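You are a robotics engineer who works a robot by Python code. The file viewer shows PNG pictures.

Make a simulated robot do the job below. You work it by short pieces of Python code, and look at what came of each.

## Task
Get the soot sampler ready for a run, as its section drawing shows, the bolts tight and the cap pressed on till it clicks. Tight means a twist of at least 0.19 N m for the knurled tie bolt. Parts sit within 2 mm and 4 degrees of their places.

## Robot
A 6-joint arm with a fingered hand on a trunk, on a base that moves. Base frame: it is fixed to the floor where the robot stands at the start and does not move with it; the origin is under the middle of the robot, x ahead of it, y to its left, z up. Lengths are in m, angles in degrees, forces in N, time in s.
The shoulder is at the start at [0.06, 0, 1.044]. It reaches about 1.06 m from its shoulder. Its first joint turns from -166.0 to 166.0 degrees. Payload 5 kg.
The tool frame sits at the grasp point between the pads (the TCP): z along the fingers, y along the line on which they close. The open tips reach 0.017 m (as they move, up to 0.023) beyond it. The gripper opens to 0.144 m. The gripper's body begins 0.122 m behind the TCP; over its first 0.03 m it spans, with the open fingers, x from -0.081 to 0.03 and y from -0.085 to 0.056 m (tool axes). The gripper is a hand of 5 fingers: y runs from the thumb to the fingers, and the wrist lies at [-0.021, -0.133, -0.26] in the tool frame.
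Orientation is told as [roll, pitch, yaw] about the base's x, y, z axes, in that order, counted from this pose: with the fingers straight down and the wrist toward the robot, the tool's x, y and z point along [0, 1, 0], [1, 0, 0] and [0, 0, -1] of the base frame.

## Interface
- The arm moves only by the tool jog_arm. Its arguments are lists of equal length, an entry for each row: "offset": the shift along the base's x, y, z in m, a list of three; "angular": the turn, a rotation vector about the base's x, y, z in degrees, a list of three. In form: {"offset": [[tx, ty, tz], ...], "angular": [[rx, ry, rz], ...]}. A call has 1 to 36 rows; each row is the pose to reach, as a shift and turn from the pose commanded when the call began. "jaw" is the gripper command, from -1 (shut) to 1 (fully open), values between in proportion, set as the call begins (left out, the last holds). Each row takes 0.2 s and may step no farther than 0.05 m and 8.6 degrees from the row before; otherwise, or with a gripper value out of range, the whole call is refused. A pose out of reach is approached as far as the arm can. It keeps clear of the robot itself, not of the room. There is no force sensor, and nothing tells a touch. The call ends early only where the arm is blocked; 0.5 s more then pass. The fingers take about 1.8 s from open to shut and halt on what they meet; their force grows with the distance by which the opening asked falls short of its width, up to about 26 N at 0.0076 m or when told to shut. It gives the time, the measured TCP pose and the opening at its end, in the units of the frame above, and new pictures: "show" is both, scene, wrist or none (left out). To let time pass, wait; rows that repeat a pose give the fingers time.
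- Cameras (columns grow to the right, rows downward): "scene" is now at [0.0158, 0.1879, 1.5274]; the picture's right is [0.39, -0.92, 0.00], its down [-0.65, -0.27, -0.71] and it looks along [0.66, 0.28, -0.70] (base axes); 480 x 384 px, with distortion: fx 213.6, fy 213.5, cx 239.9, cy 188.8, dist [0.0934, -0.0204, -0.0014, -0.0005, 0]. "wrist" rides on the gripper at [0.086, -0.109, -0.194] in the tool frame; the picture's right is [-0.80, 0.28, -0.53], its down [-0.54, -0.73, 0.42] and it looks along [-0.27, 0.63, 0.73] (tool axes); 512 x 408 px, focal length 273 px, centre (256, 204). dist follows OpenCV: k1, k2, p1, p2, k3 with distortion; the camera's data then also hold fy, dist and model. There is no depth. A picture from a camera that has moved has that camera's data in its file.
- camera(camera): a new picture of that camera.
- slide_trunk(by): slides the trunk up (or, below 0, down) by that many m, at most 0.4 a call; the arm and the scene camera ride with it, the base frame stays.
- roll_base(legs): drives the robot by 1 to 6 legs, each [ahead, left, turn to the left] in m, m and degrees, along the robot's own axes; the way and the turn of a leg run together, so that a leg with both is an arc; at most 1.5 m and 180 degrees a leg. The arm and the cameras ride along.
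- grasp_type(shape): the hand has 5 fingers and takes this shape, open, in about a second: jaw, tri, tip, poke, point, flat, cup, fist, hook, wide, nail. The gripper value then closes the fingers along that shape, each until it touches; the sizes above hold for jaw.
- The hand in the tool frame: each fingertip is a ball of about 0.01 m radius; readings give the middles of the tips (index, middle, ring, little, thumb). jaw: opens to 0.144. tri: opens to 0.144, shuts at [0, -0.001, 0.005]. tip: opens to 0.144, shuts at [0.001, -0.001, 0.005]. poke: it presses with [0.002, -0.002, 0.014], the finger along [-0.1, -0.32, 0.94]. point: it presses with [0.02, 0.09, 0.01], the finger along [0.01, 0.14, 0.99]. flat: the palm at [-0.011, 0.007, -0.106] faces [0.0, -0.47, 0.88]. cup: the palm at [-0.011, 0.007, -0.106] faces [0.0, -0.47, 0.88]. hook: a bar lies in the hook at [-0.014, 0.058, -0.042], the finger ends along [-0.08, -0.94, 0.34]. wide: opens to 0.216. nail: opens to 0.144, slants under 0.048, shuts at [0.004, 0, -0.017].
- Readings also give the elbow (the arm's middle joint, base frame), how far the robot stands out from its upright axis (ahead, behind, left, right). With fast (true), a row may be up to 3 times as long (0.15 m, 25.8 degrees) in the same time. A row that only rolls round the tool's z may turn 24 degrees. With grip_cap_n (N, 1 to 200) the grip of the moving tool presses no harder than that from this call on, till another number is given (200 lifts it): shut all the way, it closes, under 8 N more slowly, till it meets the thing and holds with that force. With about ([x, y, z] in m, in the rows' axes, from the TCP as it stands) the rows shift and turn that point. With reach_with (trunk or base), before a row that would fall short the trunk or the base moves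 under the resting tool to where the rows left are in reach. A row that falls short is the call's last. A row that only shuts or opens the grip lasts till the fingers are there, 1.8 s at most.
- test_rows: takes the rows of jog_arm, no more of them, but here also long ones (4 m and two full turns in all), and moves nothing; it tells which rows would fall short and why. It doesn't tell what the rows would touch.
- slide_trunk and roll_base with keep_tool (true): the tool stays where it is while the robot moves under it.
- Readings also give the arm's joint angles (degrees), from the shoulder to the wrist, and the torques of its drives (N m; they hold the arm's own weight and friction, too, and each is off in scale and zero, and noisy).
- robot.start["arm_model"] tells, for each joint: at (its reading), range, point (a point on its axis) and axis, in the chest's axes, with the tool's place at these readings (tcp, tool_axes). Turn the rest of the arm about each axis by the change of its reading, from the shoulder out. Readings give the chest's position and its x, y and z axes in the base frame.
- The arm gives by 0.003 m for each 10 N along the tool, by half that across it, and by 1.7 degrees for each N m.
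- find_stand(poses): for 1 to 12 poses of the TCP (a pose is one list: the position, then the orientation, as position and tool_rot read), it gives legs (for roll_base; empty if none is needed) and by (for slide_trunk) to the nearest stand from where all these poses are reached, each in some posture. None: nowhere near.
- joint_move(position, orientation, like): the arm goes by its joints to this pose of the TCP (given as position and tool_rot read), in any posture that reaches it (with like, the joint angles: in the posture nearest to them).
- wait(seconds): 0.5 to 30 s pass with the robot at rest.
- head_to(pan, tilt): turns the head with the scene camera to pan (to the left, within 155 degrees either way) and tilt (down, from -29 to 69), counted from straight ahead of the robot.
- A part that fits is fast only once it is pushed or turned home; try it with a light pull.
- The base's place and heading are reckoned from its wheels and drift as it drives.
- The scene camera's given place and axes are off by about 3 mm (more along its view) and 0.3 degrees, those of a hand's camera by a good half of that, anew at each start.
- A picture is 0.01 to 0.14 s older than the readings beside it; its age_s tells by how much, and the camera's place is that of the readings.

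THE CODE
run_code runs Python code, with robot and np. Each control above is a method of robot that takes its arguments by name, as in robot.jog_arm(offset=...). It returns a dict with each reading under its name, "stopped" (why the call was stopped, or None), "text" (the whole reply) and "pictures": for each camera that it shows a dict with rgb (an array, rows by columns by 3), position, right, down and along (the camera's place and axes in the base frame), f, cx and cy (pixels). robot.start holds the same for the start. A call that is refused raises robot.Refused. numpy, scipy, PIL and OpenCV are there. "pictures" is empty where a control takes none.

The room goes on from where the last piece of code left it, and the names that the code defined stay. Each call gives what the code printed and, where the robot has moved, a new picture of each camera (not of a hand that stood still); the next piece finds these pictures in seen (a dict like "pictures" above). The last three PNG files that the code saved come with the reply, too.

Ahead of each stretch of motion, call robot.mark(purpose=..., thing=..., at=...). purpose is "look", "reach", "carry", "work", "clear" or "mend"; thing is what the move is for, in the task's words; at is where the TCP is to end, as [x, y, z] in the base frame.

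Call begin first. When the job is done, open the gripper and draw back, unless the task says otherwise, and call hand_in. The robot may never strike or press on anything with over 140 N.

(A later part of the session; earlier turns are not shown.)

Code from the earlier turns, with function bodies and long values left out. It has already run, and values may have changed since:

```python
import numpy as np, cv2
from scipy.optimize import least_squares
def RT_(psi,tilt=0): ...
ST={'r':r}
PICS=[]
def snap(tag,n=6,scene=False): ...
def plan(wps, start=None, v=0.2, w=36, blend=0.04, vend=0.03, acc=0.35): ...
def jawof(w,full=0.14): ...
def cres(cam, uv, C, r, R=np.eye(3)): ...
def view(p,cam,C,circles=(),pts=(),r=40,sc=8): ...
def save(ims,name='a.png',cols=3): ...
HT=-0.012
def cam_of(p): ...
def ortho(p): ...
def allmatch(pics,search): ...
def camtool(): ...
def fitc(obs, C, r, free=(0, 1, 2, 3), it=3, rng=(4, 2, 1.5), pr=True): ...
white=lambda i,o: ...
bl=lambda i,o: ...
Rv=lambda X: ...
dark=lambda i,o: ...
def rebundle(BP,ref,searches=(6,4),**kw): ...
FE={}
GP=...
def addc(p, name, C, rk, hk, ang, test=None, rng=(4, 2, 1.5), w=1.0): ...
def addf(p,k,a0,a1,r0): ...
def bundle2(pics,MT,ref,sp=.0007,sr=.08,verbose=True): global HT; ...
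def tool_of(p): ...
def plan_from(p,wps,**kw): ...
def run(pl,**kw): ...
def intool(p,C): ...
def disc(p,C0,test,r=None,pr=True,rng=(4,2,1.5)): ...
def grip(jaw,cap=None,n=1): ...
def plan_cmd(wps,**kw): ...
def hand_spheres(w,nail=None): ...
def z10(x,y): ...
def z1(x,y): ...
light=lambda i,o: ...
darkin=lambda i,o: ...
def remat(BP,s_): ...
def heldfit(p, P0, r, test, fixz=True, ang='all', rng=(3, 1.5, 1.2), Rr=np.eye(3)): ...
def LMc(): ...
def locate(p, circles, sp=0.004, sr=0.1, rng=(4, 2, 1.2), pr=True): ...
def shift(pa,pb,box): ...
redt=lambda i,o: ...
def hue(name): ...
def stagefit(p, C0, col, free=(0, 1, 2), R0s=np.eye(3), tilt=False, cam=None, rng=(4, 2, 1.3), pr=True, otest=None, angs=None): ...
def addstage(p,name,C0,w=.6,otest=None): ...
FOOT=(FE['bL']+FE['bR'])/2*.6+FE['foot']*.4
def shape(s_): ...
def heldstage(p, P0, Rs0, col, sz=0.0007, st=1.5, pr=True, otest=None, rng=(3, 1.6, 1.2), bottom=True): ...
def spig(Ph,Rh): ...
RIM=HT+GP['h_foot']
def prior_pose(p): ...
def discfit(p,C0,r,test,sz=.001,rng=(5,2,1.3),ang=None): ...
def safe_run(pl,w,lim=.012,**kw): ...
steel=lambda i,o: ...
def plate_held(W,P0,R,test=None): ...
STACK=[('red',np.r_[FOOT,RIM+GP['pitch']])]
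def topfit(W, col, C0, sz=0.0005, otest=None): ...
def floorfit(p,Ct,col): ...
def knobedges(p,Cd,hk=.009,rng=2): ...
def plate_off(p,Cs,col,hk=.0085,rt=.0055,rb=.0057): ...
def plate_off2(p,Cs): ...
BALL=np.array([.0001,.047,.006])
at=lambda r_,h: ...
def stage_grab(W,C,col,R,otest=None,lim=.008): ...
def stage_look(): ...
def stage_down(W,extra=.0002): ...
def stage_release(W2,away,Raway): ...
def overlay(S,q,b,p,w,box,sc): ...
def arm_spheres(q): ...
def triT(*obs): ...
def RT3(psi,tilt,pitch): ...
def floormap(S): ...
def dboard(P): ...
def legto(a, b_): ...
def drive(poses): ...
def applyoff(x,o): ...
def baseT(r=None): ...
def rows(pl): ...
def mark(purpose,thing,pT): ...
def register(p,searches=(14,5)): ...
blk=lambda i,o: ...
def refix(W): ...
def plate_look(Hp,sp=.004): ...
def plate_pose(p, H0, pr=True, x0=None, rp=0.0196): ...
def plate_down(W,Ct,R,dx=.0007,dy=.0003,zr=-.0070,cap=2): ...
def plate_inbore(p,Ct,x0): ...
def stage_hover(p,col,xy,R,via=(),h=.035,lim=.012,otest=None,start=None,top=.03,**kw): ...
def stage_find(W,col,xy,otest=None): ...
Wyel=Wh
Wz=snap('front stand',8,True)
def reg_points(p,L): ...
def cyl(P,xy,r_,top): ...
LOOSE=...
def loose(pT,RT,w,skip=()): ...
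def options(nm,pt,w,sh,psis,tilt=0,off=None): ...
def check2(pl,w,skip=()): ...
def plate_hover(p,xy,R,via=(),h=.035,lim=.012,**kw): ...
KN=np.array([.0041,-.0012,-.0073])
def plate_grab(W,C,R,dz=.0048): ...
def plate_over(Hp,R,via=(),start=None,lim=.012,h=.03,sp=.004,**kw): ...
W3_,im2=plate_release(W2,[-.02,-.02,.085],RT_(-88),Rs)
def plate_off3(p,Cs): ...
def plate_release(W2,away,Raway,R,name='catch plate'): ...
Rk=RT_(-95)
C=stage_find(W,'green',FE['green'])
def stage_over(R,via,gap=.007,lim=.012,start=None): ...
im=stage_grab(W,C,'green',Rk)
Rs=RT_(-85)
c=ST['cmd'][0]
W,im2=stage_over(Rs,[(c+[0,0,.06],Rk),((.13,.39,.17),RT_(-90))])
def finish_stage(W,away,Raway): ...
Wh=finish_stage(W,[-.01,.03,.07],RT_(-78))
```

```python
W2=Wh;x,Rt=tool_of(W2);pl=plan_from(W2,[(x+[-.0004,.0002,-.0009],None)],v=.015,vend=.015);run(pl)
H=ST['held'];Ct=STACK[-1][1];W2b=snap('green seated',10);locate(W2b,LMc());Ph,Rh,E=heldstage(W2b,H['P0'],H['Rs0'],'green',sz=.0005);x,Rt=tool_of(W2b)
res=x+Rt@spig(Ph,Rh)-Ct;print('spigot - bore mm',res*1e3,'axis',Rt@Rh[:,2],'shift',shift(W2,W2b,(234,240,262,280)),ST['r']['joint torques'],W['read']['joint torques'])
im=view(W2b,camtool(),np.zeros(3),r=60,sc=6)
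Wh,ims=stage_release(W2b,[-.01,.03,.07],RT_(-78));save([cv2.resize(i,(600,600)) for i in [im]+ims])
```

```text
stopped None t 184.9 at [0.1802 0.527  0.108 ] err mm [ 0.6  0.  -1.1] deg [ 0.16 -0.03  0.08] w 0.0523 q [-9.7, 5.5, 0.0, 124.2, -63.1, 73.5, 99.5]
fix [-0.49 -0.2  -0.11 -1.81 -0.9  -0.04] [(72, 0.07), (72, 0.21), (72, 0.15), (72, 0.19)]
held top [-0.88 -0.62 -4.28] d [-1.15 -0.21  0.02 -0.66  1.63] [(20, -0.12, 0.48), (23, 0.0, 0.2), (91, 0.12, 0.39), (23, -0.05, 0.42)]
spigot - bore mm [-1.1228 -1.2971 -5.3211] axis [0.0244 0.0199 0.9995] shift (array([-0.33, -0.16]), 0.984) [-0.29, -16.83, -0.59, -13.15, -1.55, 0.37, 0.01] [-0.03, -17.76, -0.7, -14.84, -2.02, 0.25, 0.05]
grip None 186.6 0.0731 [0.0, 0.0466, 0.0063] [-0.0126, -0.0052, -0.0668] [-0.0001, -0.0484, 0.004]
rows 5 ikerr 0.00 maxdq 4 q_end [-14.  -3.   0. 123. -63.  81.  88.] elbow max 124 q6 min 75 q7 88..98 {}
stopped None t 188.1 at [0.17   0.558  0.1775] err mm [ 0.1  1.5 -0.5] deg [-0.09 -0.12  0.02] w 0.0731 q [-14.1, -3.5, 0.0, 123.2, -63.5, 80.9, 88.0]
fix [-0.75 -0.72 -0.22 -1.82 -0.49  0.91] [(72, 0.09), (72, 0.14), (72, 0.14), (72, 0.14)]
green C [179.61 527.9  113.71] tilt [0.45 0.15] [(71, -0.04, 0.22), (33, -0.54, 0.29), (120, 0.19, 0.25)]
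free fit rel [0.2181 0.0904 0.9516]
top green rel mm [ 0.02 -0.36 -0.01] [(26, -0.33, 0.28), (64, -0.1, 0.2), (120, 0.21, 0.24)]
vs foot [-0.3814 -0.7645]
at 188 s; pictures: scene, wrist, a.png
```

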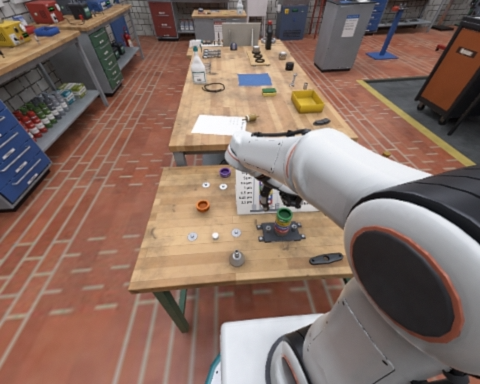

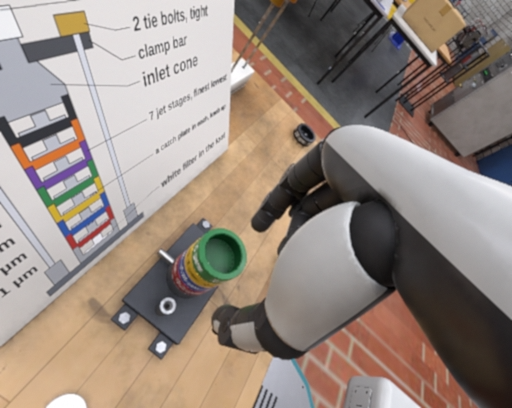

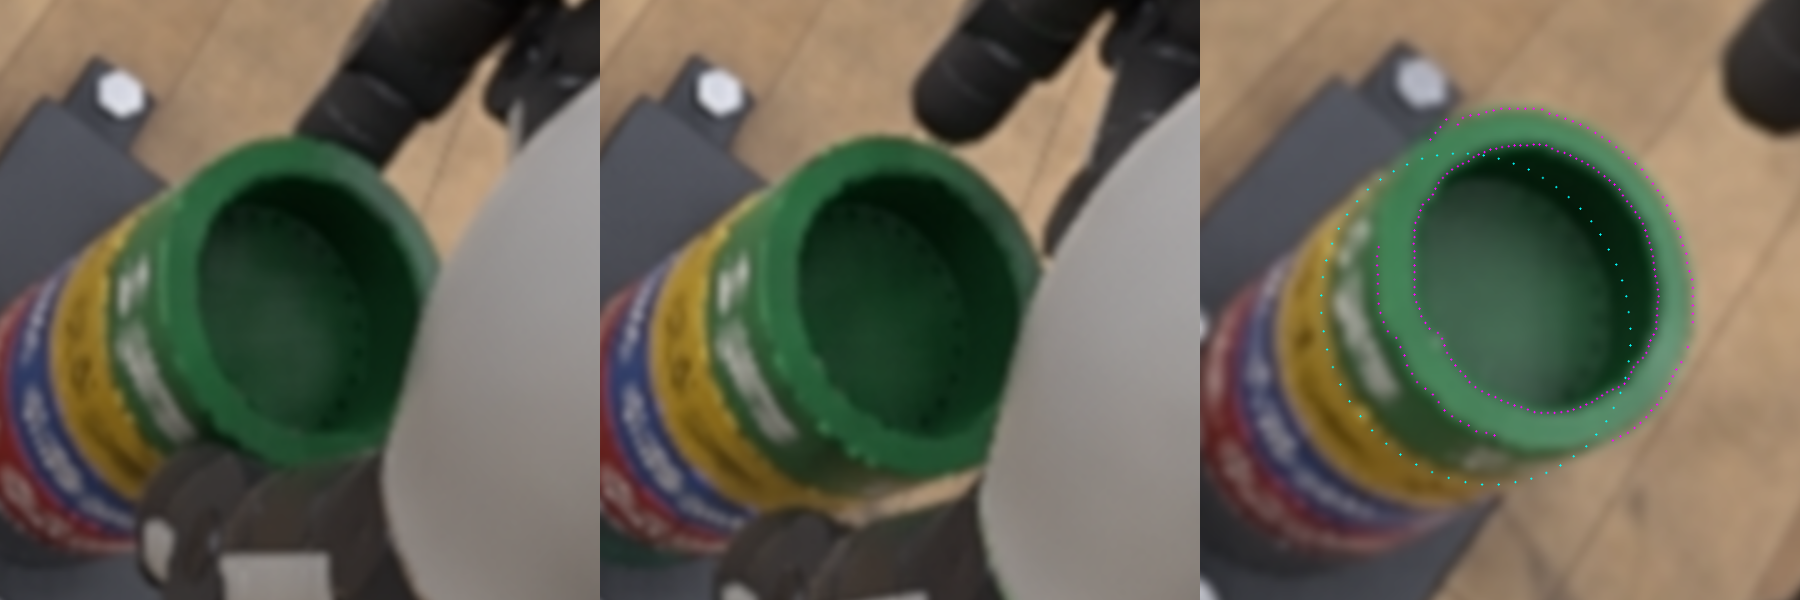

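```python
Wgreen=Wh;Wpd=[p for p in PICS if p['tag']=='plate hover'][-1];obs=[]
for p in(Wyel,Wz,Wpd,W3_):
    locate(p,LMc(),sr=.15);C,E=topfit(p,'yellow',STACK[2][1],sz=.003);obs+=[(cam_of(p),e,r_) for e,r_ in zip(E,(GP['ro']-.0002,GP['ro']+.0001,GP['ri'])) if len(e)]
R_=least_squares(lambda y:np.concatenate([cres(c,e,y[:3]*1e-3,r_+y[3]*1e-3) for c,e,r_ in obs]),np.r_[STACK[2][1]*1e3,0],loss='cauchy',f_scale=.3)
print('yellow vs foot',R_.x[:2]-FOOT*1e3,'height over rim',R_.x[2]-RIM*1e3,'dr',R_.x[3],np.median(np.abs(R_.fun)))
```

```text
fix [ 0.13 -0.11  0.27  0.29  0.4   1.87] [(72, 0.12), (72, 0.1), (72, 0.1), (72, 0.14)]
top yellow rel mm [0.11 0.37 0.07] [(39, 0.08, 0.28), (67, -0.02, 0.27), (120, -0.01, 0.26)]
fix [-2.4  -3.96 -2.03  2.01  0.19  2.89] [(72, 0.18), (25, 0.16), (72, 0.13), (44, 0.72), (72, 0.09)]
top yellow rel mm [ 0.27 -0.84 -1.06] [(41, 0.13, 0.18), (67, 0.03, 0.17), (120, -0.36, 0.21)]
fix [ 0.22 -1.03 -0.29  1.99 -0.14 -1.01] [(72, 0.18), (72, 0.39), (12, 0.78), (72, 0.28), (18, 0.3)]
top yellow rel mm [-0.19 -0.83 -0.85] [(43, 0.17, 0.26), (64, 0.07, 0.35), (120, -0.63, 0.52)]
fix [-1.05  1.25 -1.94 -3.69 -0.72  0.25] [(72, 0.06), (43, 0.11), (72, 0.18), (72, 0.1), (72, 0.17), (72, 0.09)]
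top yellow rel mm [-0.3  -0.32 -0.87] [(31, -0.02, 0.43), (65, 0.08, 0.28), (72, -0.23, 0.31)]
yellow vs foot [-0.4306 -0.1958] height over rim 64.5750203710526 dr -0.2187201471971502 0.25633176389224976
at 188 s; pictures: none, as the robot has not moved
```

```python
shape('nail');Rp=RT_(-45)
W,C,im0=plate_hover(Wgreen,FE['pC'],Rp,via=[((.18,.66,.16),RT_(-55))])
def plate_grab(W,C,R,dz=.0050,cap=3):
    g=C+[0,0,dz]-R@KN
    pl=plan_from(W,[(g+[0,0,.01],R),(g,R)],v=.06);check2(pl,.022);safe_run(pl,.022,lim=.004)
    Wa=snap('plate at',8);P0=R.T@(C-g);Ca,e=discfit(Wa,tool_of(Wa)[0]+tool_of(Wa)[1]@P0,GP['r_pl'],steel,sz=.0008,rng=(3,1.6,1.2));Pa=intool(Wa,Ca);print('disc in tool',Pa*1e3,'planned',P0*1e3)
    assert np.abs(Pa-P0).max()<.0018,'off'
    grip(-1,cap);assert ST['r']['grip_width']>.002,'empty'
    return Wa,Pa
KN=np.array([.0038,-.0012,-.0073])
Wa,Pa=plate_grab(W,C,Rp);Hp=np.array([Pa[0]+.0001,-.0022,Pa[2]]);c=ST['cmd'][0];Rs=RT_(-65)
W,Ct,im=plate_over(Hp,Rs,via=[(c+[0,0,.03],Rp),(c+[0,-.02,.17],RT_(-52))])
C_,Rr,E2,x0=plate_pose(W,Hp);im1=view(W,camtool(),Pa,[(C_,.0196,Rr)],E2,r=28,sc=10);save([im0,im,(255*(im1/255.)**.7).astype(np.uint8)])
```

```text
shape nail None 189.0 [[0.0009, 0.0772, 0.0043], [-0.0126, -0.0052, -0.0668], [-0.0365, -0.0093, -0.0789], [-0.051, -0.0123, -0.0874], [0.0003, -0.0817, 0.0035]]
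loose {}
rows 10 ikerr 0.00 maxdq 6 q_end [-30.  12.   0. 130. -71.  51. 109.] elbow max 130 q6 min 51 q7 87..109 {'board': 0.056}
stopped None t 191.8 at [0.1861 0.7056 0.0263] err mm [0.2 0.1 0.2] deg [-0.09  0.23  0.01] w 0.023 q [-30.1, 12.4, 0.0, 130.4, -70.8, 50.9, 107.8]
disc [188.46 708.64  -6.55] dz 0.36 55 med 0.07 mad 0.12
loose {'cap': 0.023, 'foot': 0.033}
rows 4 ikerr 0.00 maxdq 2 q_end [-30.  17.   0. 131. -75.  48. 116.] elbow max 131 q6 min 48 q7 110..116 {'board': 0.041}
stopped None t 193.1 at [ 0.1884  0.7055 -0.0089] err mm [ 1.7  0.4 -0.1] deg [ 0.31 -0.03 -0.05] w 0.0225 q [-29.9, 17.1, 0.0, 130.8, -75.2, 47.3, 116.1]
disc [189.04 709.15  -6.38] dz 0.22 44 med 0.06 mad 0.15
disc in tool [ 3.0767 -2.1271 -2.5228] planned [ 3.8 -1.2 -2.3]
grip None 194.6 0.0022 [0.0047, 0.0098, -0.015] [-0.0118, -0.0056, -0.0729] [0.0035, -0.0155, -0.0172]
loose {'stack': 0.025}
rows 12 ikerr 0.00 maxdq 7 q_end [ -7.  -5.   0. 130. -63.  62.  86.] elbow max 131 q6 min 49 q7 82..113 {'board': 0.05}
stopped None t 197.4 at [0.1778 0.523  0.1408] err mm [ 0.3 -1.1  0.6] deg [ 0.24 -0.06 -0.22] w 0.0018 q [-7.5, -4.8, 0.0, 130.3, -62.7, 62.0, 85.2]
fix [ 0.14  1.12 -0.88 -1.37 -0.01 -1.86] [(72, 0.06), (72, 0.21), (72, 0.14), (72, 0.19)]
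top green rel mm [ 0.01  0.26 -0.08] [(22, -0.5, 0.53), (14, -0.23, 0.33), (57, 0.18, 0.33)]
plate over centre [ 3.46 -3.68 -2.21] d [ 0.8 -0.8  0.4  7.  -5.8] [(30, 0.18), (26, 0.29)]
plate over centre [ 3.46 -3.68 -2.21] d [ 0.8 -0.8  0.4  7.  -5.8] [(30, 0.18), (26, 0.29)]
at 197 s; pictures: scene, wrist, a.png
```

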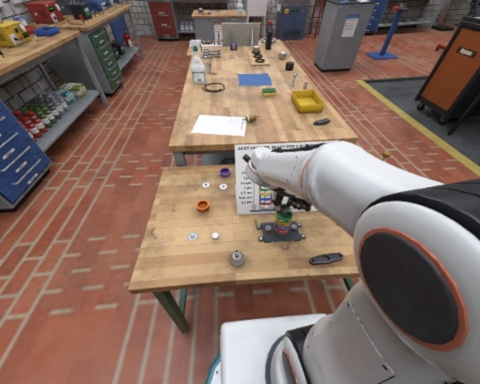

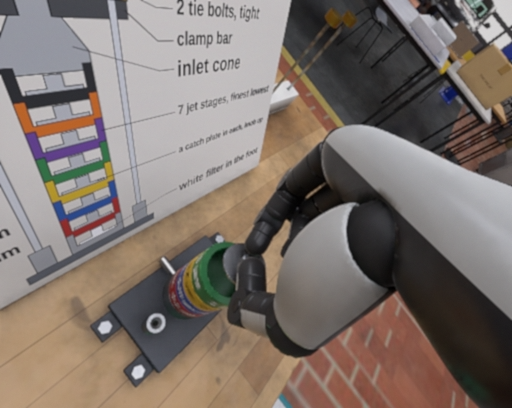

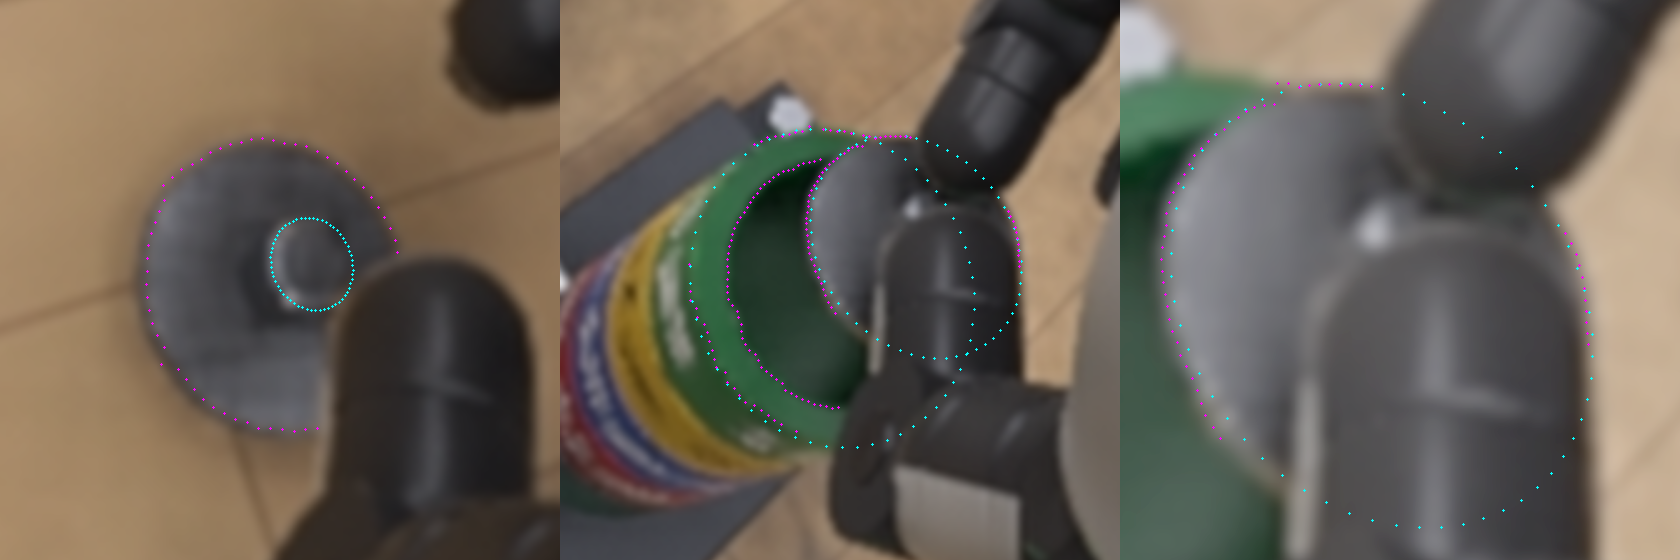

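```python
refix(W)
W2,err,im=plate_down(W,Ct,Rs,dx=.0001,dy=-.0004,cap=2.2)
Cw,im=plate_inbore(W2,Ct,x0);print(shift(W,W2,(254,222,272,246)),shift(W,W2,(242,266,262,290)))
save([(255*(im/255.)**.7).astype(np.uint8)])
```

```text
plate over centre [ 3.46 -3.68 -2.21] d [ 0.8 -0.8  0.4  7.  -5.8] [(30, 0.18), (26, 0.29)]
rows 5 ikerr 0.00 maxdq 5 q_end [ -8.  -4.   0. 138. -72.  53. 105.] elbow max 138 q6 min 53 q7 91..105 {}
stopped None t 198.8 at [0.1786 0.5254 0.1064] err mm [0.5 2.1 1. ] deg [-0.04  0.04  0.18] w 0.0018 q [-8.8, -4.4, 0.0, 137.9, -72.1, 53.0, 104.8]
fix [ 0.2  -2.59 -1.81 -0.18 -0.15 -0.1 ] [(72, 0.05), (72, 0.23), (72, 0.24), (11, 0.33)]
plate rel bore (tool axes) mm [0.54 0.38 0.77] 0.0018
d [ 0.9 -0.   0.3  6.4 -7.8] 29 centre rel bore (level tool axes) mm [0.38 1.23 5.64] normal [ 0.036  0.05  -0.998]
(array([ 0.44, -0.19]), 0.975) (array([-1.75, -0.79]), 0.983)
at 199 s; pictures: scene, wrist, a.png
```

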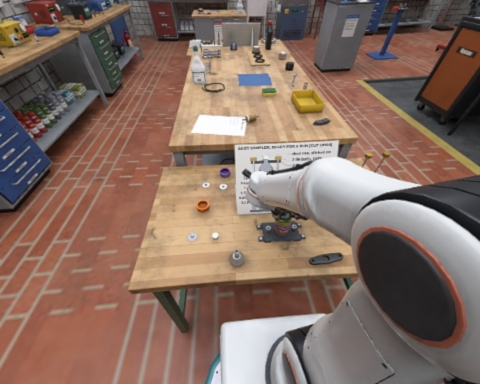

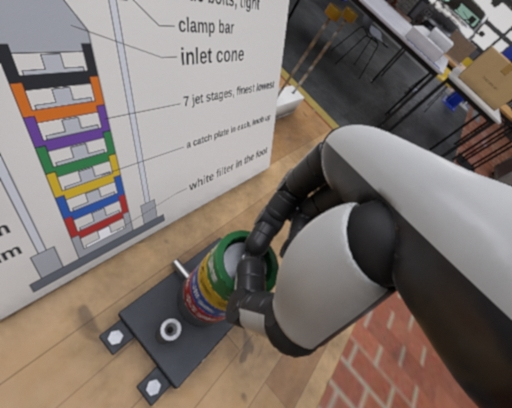

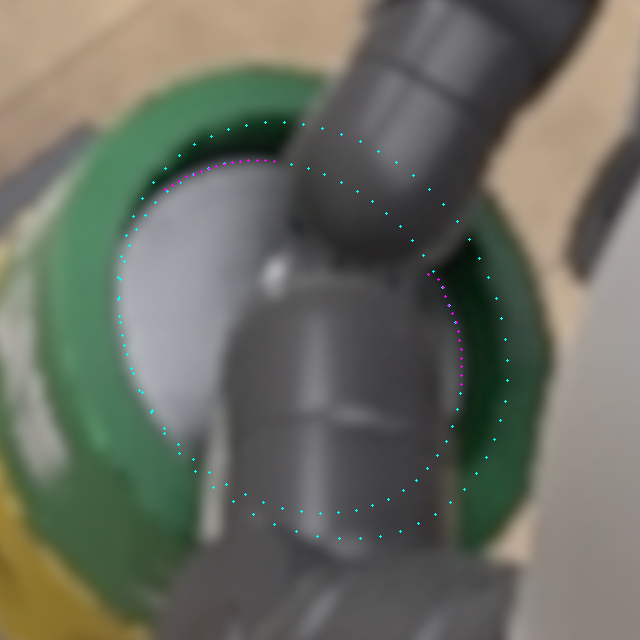

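```python
W3_,im2=plate_release(W2,[-.0,.035,.085],RT_(-60),Rs);save([im2])
```

```text
grip None 199.9 0.0131 [0.0044, 0.0169, -0.0149] [-0.0131, -0.0051, -0.0726] [0.0041, -0.0208, -0.0182]
rows 6 ikerr 0.00 maxdq 7 q_end [-12.  -9.   0. 127. -61.  68.  76.] elbow max 137 q6 min 54 q7 76..102 {}
stopped None t 201.4 at [0.1792 0.5591 0.1916] err mm [0.5 1.4 2. ] deg [-0.16 -0.11  0.38] w 0.013 q [-12.2, -9.6, 0.0, 127.4, -61.6, 68.2, 76.2]
fix [-0.92 -1.4  -2.28 -1.62 -0.36 -0.67] [(72, 0.09), (21, 0.75), (72, 0.11), (38, 0.37), (72, 0.13)]
top green rel mm [-0.02  0.27 -0.01] [(28, -0.26, 0.27), (33, -0.14, 0.21), (40, 0.33, 0.28)]
plate off mm [ 1.27 -1.36] |1.86| r 19.53 [(41, 0.01, 0.34), (36, -0.0, 0.04)]
tool axes [0.57 1.77 0.  ] vs foot [ 0.86 -1.86]
at 201 s; pictures: scene, wrist, a.png
```

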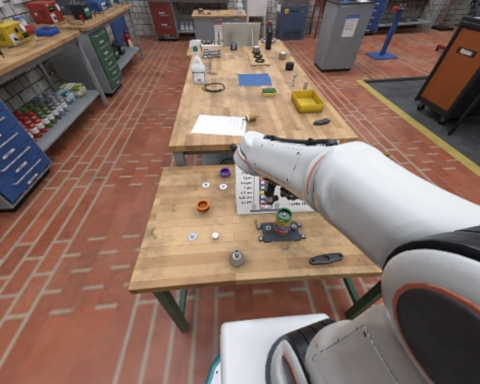

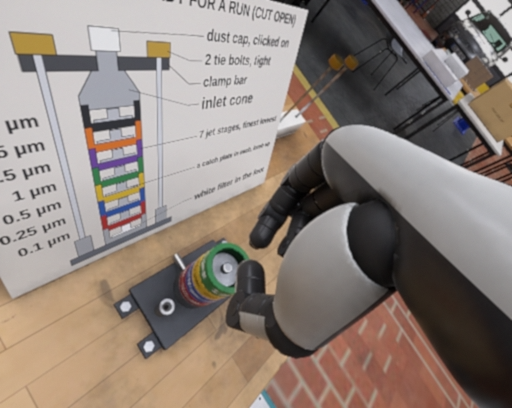

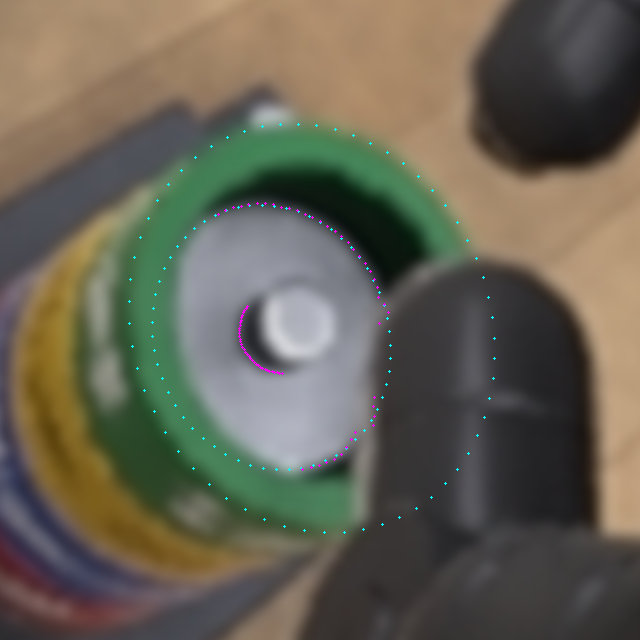

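```python
def nudge(Wp,Cs,dn,psi,r_end=10.7):
    dn=np.r_[dn/np.linalg.norm(dn),0];R=RT_(psi);at=lambda r_,h:Cs+dn*r_*1e-3+[0,0,h*1e-3]-R@BALL;mark('mend','catch plate',at(r_end,.8))
    pl=plan_from(Wp,[(at(12,40),R),(at(12,13),R)],v=.07,vend=.02,blend=.015);safe_run(pl,.1,jaw=jawof(.072))
    Wn=snap('nudge over',10);locate(Wn,LMc());col,Ct=STACK[-1];Cs,E=topfit(Wn,col,Ct,sz=.0001,otest=blk if col=='black' else None);plate_off3(Wn,Cs)
    b=np.array(ST['r']['fingertips'][0])*.5+BALL*.5;x,Rt=tool_of(Wn);at=lambda r_,h:Cs+dn*r_*1e-3+[0,0,h*1e-3]-Rt@b
    run(((x,Rt),[(at(12.2,9),Rt),(at(12.3,5),Rt),(at(12.3,2.4),Rt),(at(12.2,.9),Rt),(at((12.2+r_end)/2,.8),Rt),(at(r_end,.8),Rt)]))
    W4_=snap('nudged',10);locate(W4_,LMc());Cs2,E=topfit(W4_,col,Ct,sz=.0001,otest=blk if col=='black' else None);o,E,Cd=plate_off3(W4_,Cs2);x,Rt=tool_of(W4_);print('ball',(x+Rt@b-Cs2)*1e3,'vs foot',(Cd[:2]-FOOT)*1e3)
    save([view(W4_,cam_of(W4_),Cs2,[(Cd,.0194),(Cs2+[0,0,-.0057],.006)],E,r=40,sc=9)]);return W4_
shape('tip');Cs,E=topfit(W3_,'green',STACK[-1][1],sz=.0001)
Wn=nudge(W3_,Cs,np.array([.6,-.8]),-62)
```

```text
shape tip None 202.3 [[0.0004, 0.0806, 0.0042], [-0.012, -0.0051, -0.0669], [-0.0348, -0.0101, -0.0787], [-0.0509, -0.0123, -0.0886], [0.0013, -0.08, 0.0043]]
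top green rel mm [-0.02  0.27 -0.01] [(28, -0.26, 0.27), (33, -0.14, 0.21), (40, 0.33, 0.28)]
rows 5 ikerr 0.00 maxdq 3 q_end [-13.  -6.   0. 133. -64.  62.  88.] elbow max 133 q6 min 62 q7 79..88 {}
stopped None t 203.8 at [0.1651 0.561  0.1343] err mm [0.6 1.4 2.6] deg [ 0.32  0.02 -0.01] w 0.0748 q [-13.0, -6.3, 0.0, 133.0, -63.0, 62.5, 87.8]
fix [-0.59 -1.35 -2.65  0.07 -0.34 -0.62] [(72, 0.05), (72, 0.15), (72, 0.14)]
top green rel mm [ 0.38  0.48 -0.02] [(21, -0.47, 0.3), (51, -0.26, 0.24), (63, 0.29, 0.32)]
plate off mm [ 0.78 -1.38] |1.59| r 19.47 [(49, 0.04, 0.26), (36, 0.09, 0.09)]
stopped None t 205.3 at [0.1639 0.5616 0.1219] err mm [0.2 1.  1.9] deg [-0.02 -0.03 -0.01] w 0.0742 q [-13.2, -5.1, 0.0, 133.8, -63.7, 61.0, 90.2]
fix [-0.17 -1.   -2.05 -0.22 -0.15 -0.43] [(72, 0.06), (72, 0.15), (72, 0.15), (9, 0.22)]
top green rel mm [-0.03  0.44 -0.02] [(23, -0.7, 0.43), (32, -0.25, 0.22), (65, 0.31, 0.49)]
plate off mm [ 1.   -1.23] |1.59| r 19.46 [(33, 0.01, 0.19), (18, 0.04, 0.13)]
ball [ 6.7795 -8.5645  0.6613] vs foot [ 0.5915 -1.5529]
at 205 s; pictures: scene, wrist, a.png
```

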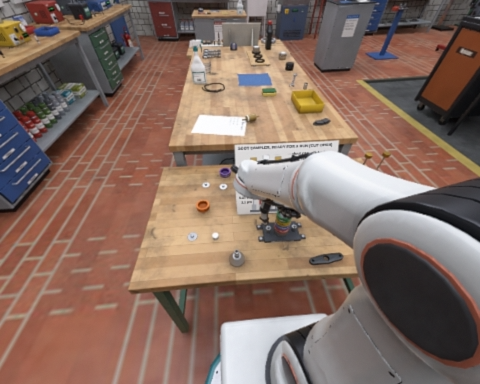

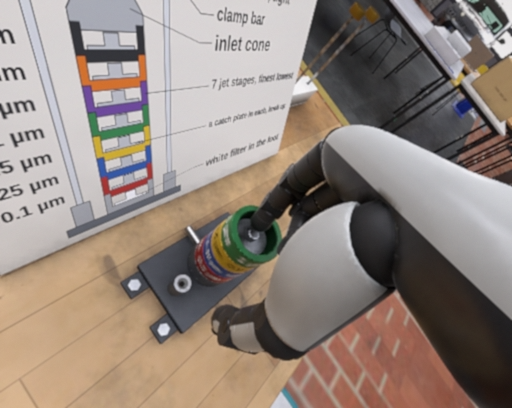

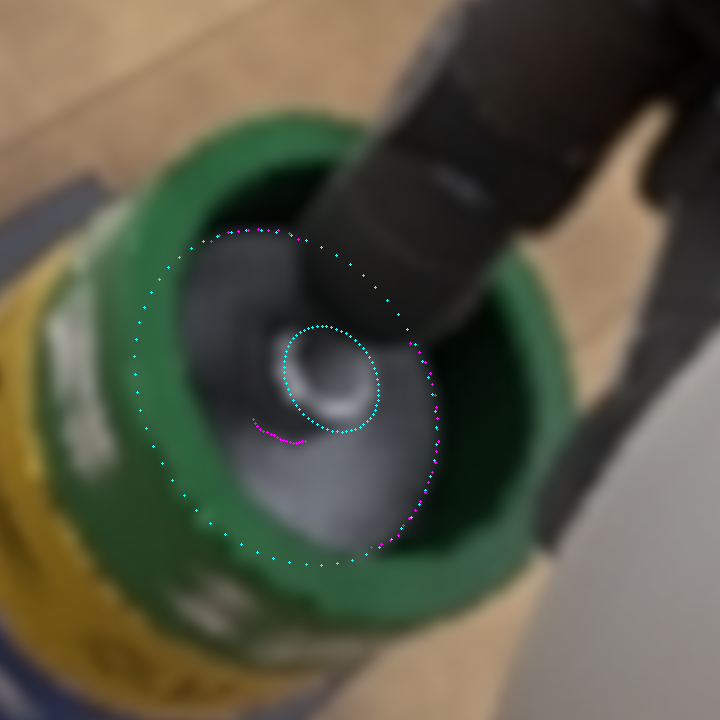

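```python
def push_more(Wn,dn,d,dz):
    x,Rt=tool_of(Wn);dn=np.r_[dn/np.linalg.norm(dn),0];run(((x,Rt),[(x-dn*d*.4+[0,0,dz],Rt),(x-dn*d+[0,0,dz],Rt)]))
    col,Ct=STACK[-1];W4_=snap('nudged',10);locate(W4_,LMc());Cs2,E=topfit(W4_,col,Ct,sz=.0001,otest=blk if col=='black' else None);o,E,Cd=plate_off3(W4_,Cs2);x,Rt=tool_of(W4_);print('ball',(x+Rt@BALL-Cs2)*1e3,'vs foot',(Cd[:2]-FOOT)*1e3,'index shift',shift(Wn,W4_,(262,190,290,215)))
    save([view(W4_,cam_of(W4_),Cs2,[(Cd,.0194),(Cs2+[0,0,-.0057],.006)],E,r=40,sc=9)]);return W4_
Wn=push_more(Wn,np.array([.6,-.8]),.0017,-.0008)
```

```text
stopped None t 205.9 at [0.1627 0.5642 0.1204] err mm [-0.   2.2  1.3] deg [ 0.04 -0.1  -0.05] w 0.0739 q [-13.5, -5.2, 0.0, 133.9, -63.7, 61.1, 90.5]
fix [ 0.63 -1.7  -0.25 -1.54  0.76 -1.19] [(72, 0.1), (14, 0.5), (72, 0.15), (72, 0.13), (25, 0.88)]
top green rel mm [-0.07  0.15 -0.01] [(27, -0.07, 0.48), (33, -0.12, 0.27), (62, 0.33, 0.47)]
plate off mm [-0.16  0.5 ] |0.52| r 19.64 [(31, 0.01, 0.27), (16, 0.03, 0.06)]
ball [ 5.6727 -6.8687  1.4445] vs foot [-0.6115 -0.1215] index shift (array([-0.01,  0.15]), 0.999)
at 206 s; pictures: scene, wrist, a.png
```

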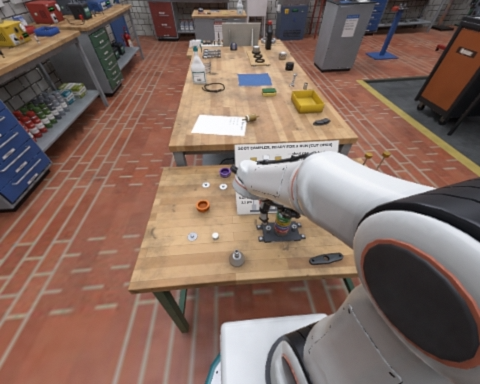

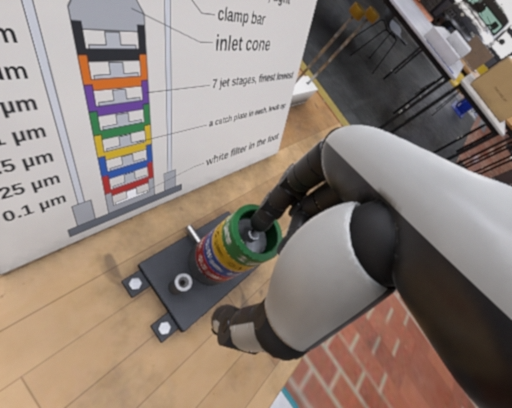

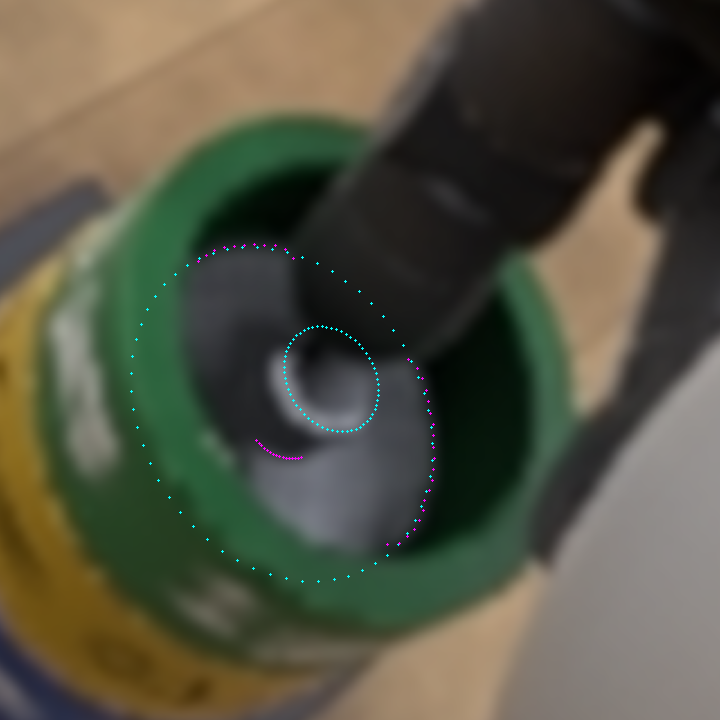

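```python
options('purple',(*FE['purple'],HT+.017),.074,'tip',(-60,-52,-45,-38))
x,Rt=tool_of(Wn);Rk=RT_(-47)
W=stage_hover(Wn,'purple',FE['purple'],Rk,via=[(x+[.001,-.001,.045],Rt),((.20,.76,.19),RT_(-52)),((.40,.85,.17),RT_(-45)),((.53,.80,.12),Rk)],lim=.02)
C=stage_find(W,'purple',FE['purple'])
```

```text
purple -60:! e12/96/56 board 68 | -52: e31/81/60 board 64 | -45: e41/71/60 board 56 | -38: e48/63/58 board 44
rows 20 ikerr 0.00 maxdq 12 q_end [-18.  66.   0.  37. -59.  77.  57.] elbow max 133 q6 min 62 q7 52..88 {'board': 0.04}
stopped None t 210.8 at [0.5527 0.7479 0.0459] err mm [ 0.7  3.  -1.4] deg [-0.12  0.2   0.09] w 0.0745 q [-18.5, 65.4, 0.0, 37.6, -59.3, 77.4, 56.9]
purple C [550.84 746.85  16.89] tilt [0. 0.] [(71, -0.11, 0.27), (40, -0.73, 0.36), (120, -0.19, 0.3)]
purple C [550.98 745.42  14.78] tilt [0. 0.] [(71, 0.02, 0.25), (41, -0.26, 0.36), (120, -0.01, 0.32)]
at 211 s; pictures: scene, wrist, a.png
```

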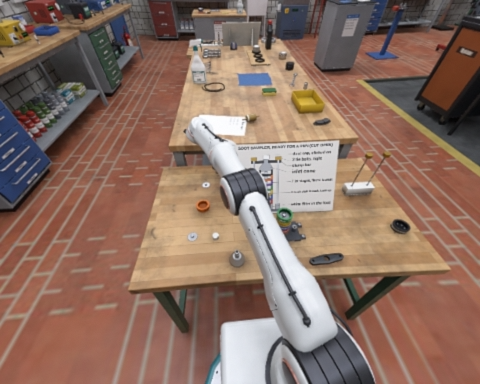

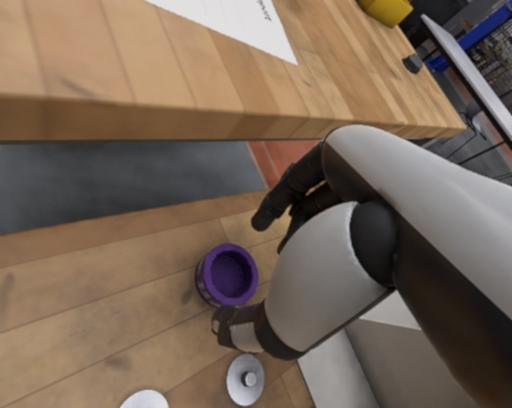

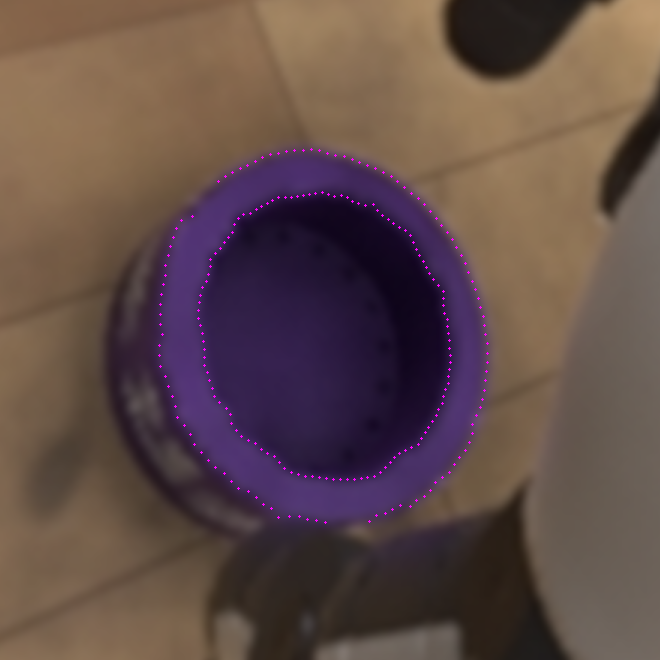

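```python
C=np.array([.5509,.7463,.0161])
im=stage_grab(W,C,'purple',Rk);Rs=RT_(-70);c=ST['cmd'][0]
STACK[-1]=(STACK[-1][0],STACK[-1][1]+[.00008,.0003,0])
W,im2=stage_over(Rs,[(c+[0,0,.05],Rk),((.52,.81,.13),Rk),((.39,.85,.18),RT_(-48)),((.20,.72,.21),RT_(-62))],lim=.02)
save([im,im2])
```

```text
rows 4 ikerr 0.00 maxdq 1 q_end [-18.  67.   0.  40. -59.  73.  61.] elbow max 40 q6 min 73 q7 58..61 {'board': 0.053}
stopped None t 212.0 at [0.5522 0.7466 0.0123] err mm [0.8 0.9 0.7] deg [0.18 0.13 0.24] w 0.0745 q [-18.3, 66.7, 0.0, 40.3, -58.6, 73.3, 60.9]
held top [ 0.33  0.66 -3.99] d [ 1.2  -0.85 -0.51 -0.06  0.23] [(31, -0.14, 0.46), (31, 0.04, 0.33), (94, 0.15, 0.46), (14, -0.3, 0.09)]
grip None 213.7 0.0525 [0.0, 0.0347, 0.0048] [-0.0125, -0.0049, -0.0751] [0.0001, -0.0389, 0.0039]
held top [ 0.15 -0.27 -4.19] d [ 0.41 -0.39 -0.06 -0.67  0.4 ] [(31, 0.0, 0.5), (33, 0.07, 0.3), (92, 0.07, 0.52), (18, -0.16, 0.26)]
held vs stack 0.007
rows 21 ikerr 0.00 maxdq 11 q_end [ -8.  -3.   0. 128. -63.  66.  88.] elbow max 128 q6 min 66 q7 54..88 {'board': 0.042}
stopped None t 218.3 at [0.1804 0.5296 0.1418] err mm [ 0.7  1.9 -0.1] deg [ 0.29 -0.14 -0.19] w 0.0521 q [-8.7, -3.2, 0.0, 128.3, -63.1, 66.5, 88.0]
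fix [-1.38 -2.05  0.01 -2.19 -0.86 -0.23] [(72, 0.06), (72, 0.18), (72, 0.12), (72, 0.18)]
held top [ 0.59 -0.76 -4.27] d [ 0.54  0.32  0.02 -0.4  -0.54] [(21, -0.19, 0.52), (32, -0.01, 0.36), (92, -0.12, 0.4), (25, 0.11, 0.13)]
spigot - bore mm [0.2012 0.0784 7.2667] avg [-0.1436 -0.1996  7.226 ] axis [-0.0091  0.0073  0.9999] shift (array([-0.98,  0.68]), 0.903)
at 218 s; pictures: scene, wrist, a.png
```

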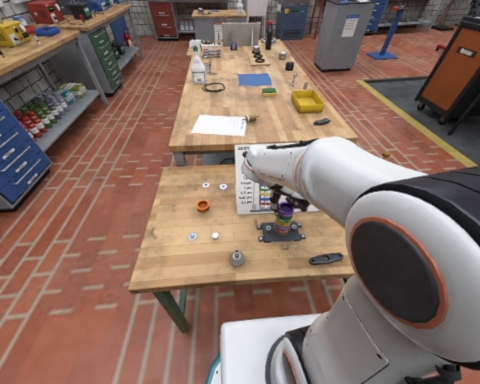

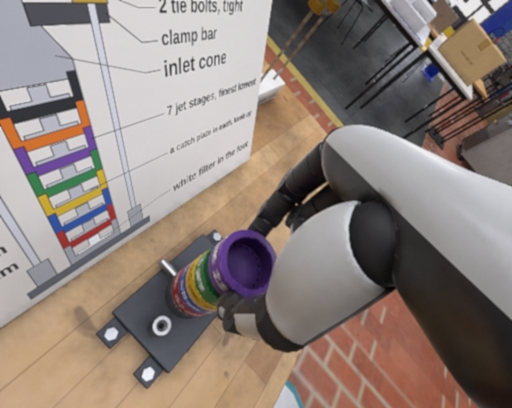

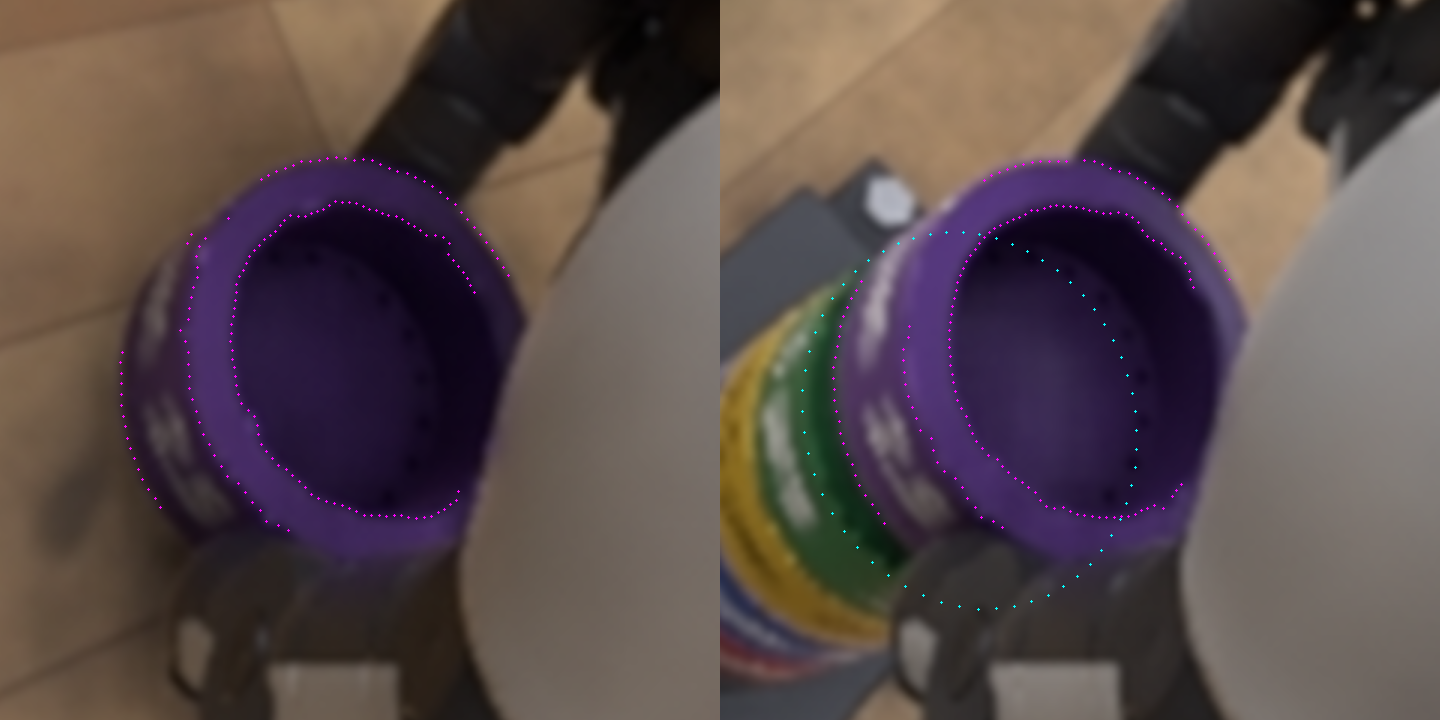

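```python
def finish_stage(W,away,Raway):
    W2,res,im=stage_down(W,extra=.0007)
    if res[2]<-.0036 and np.hypot(*res[:2])<.002:
        Wh,ims=stage_release(W2,away,Raway);save([cv2.resize(i,(600,600)) for i in [im]+ims]);return Wh
    save([im]);print('NOT RELEASED');return W2
Wh=finish_stage(W,[-.005,.025,.07],RT_(-70))
```

```text
stopped None t 219.6 at [0.1793 0.5283 0.1305] err mm [0.1 1.1 1.2] deg [ 0.1  -0.05 -0.03] w 0.0519 q [-8.6, -2.1, 0.0, 129.1, -63.4, 64.8, 90.0]
fix [-0.43 -1.36 -0.22 -2.11 -0.32  0.05] [(72, 0.05), (72, 0.19), (72, 0.17), (72, 0.16)]
held top [ 0.97 -0.65 -4.27] d [ 0.84  0.47  0.03 -0.49 -0.19] [(21, -0.26, 0.37), (33, -0.04, 0.36), (95, 0.03, 0.4), (22, 0.18, 0.43)]
spigot - bore mm [ 0.1795 -0.4877 -4.2605] avg [-0.2568 -0.6985 -4.2895] axis [-0.0041  0.0068  1.    ] shift (array([-0.4 , -0.32]), 0.994) thumb (array([-0.69, -0.77]), 0.996)
grip None 221.8 0.0734 [-0.0001, 0.0479, 0.0056] [-0.0124, -0.0049, -0.0685] [0.0003, -0.0486, 0.0051]
rows 5 ikerr 0.00 maxdq 4 q_end [-12.  -8.   0. 124. -63.  77.  80.] elbow max 128 q6 min 66 q7 80..88 {}
stopped None t 223.2 at [0.1741 0.5542 0.1997] err mm [ 0.2  2.7 -0.9] deg [ 0.18  0.07 -0.19] w 0.0734 q [-12.6, -7.3, 0.0, 123.8, -62.8, 77.3, 80.2]
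fix [-0.15 -1.95 -0.88 -2.54 -0.41 -1.54] [(72, 0.12), (72, 0.11), (72, 0.11), (72, 0.11)]
purple C [179.54 526.81 134.24] tilt [0.08 0.35] [(71, -0.01, 0.14), (37, -0.45, 0.27), (120, 0.1, 0.25)]
free fit rel [ 0.0424 -0.9437 -0.0178]
top purple rel mm [ 0.01 -0.9  -0.01] [(35, -0.27, 0.24), (67, -0.06, 0.13), (120, 0.11, 0.24)]
vs foot [-0.2906 -1.3626]
at 223 s; pictures: scene, wrist, a.png
```

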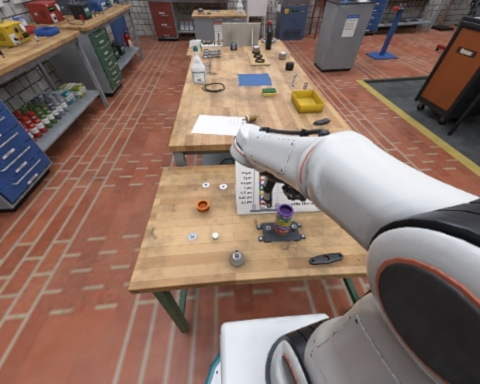

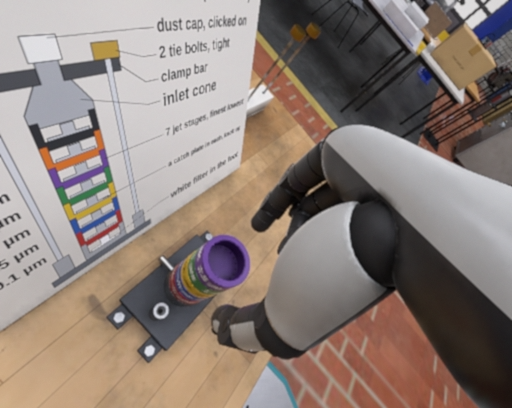

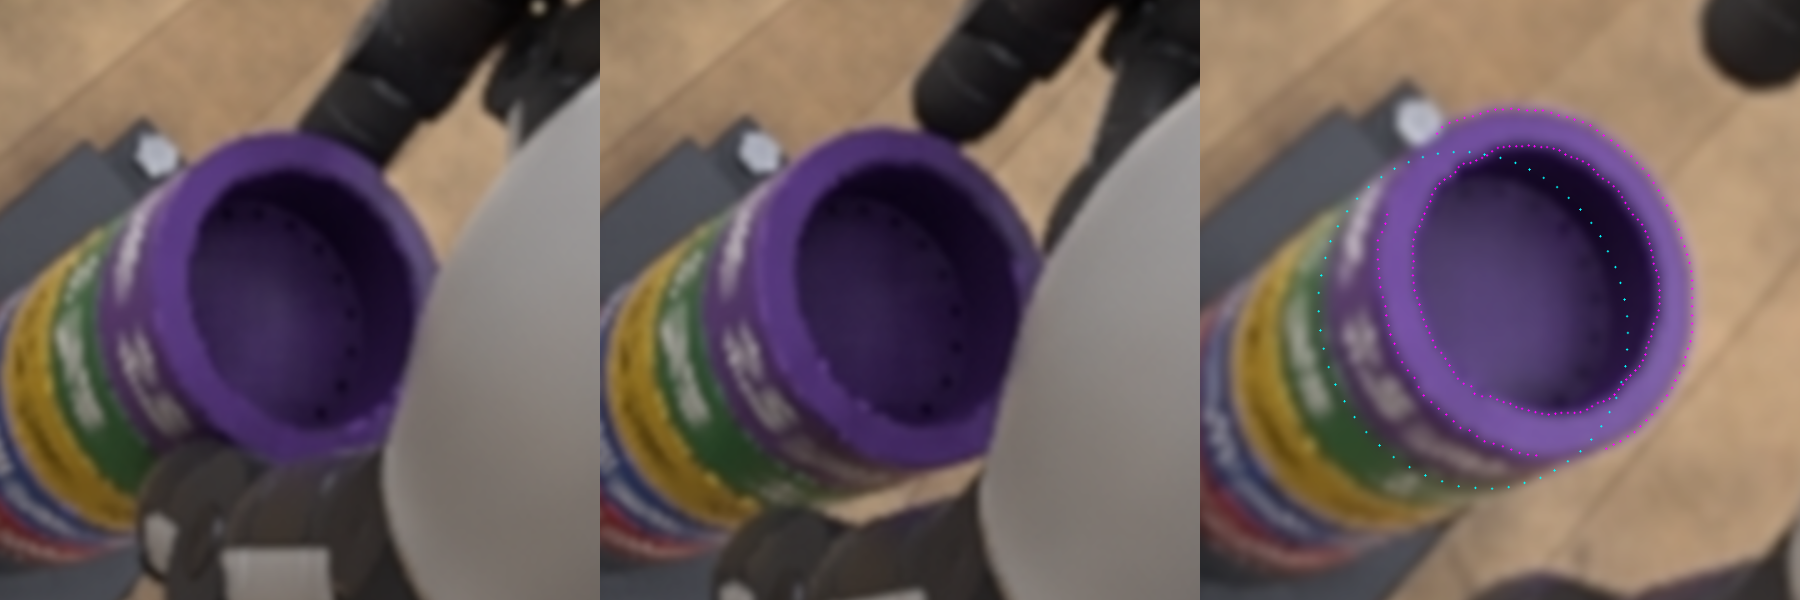

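```python
from PIL import Image
Image.fromarray(cv2.resize(ST['s']['rgb'],None,fx=2.5,fy=2.5,interpolation=cv2.INTER_CUBIC)).save('s.png')
Image.fromarray(cv2.resize(Wh['rgb'],None,fx=2,fy=2,interpolation=cv2.INTER_CUBIC)).save('w.png')
```

```text
at 223 s; pictures: s.png, w.png
```

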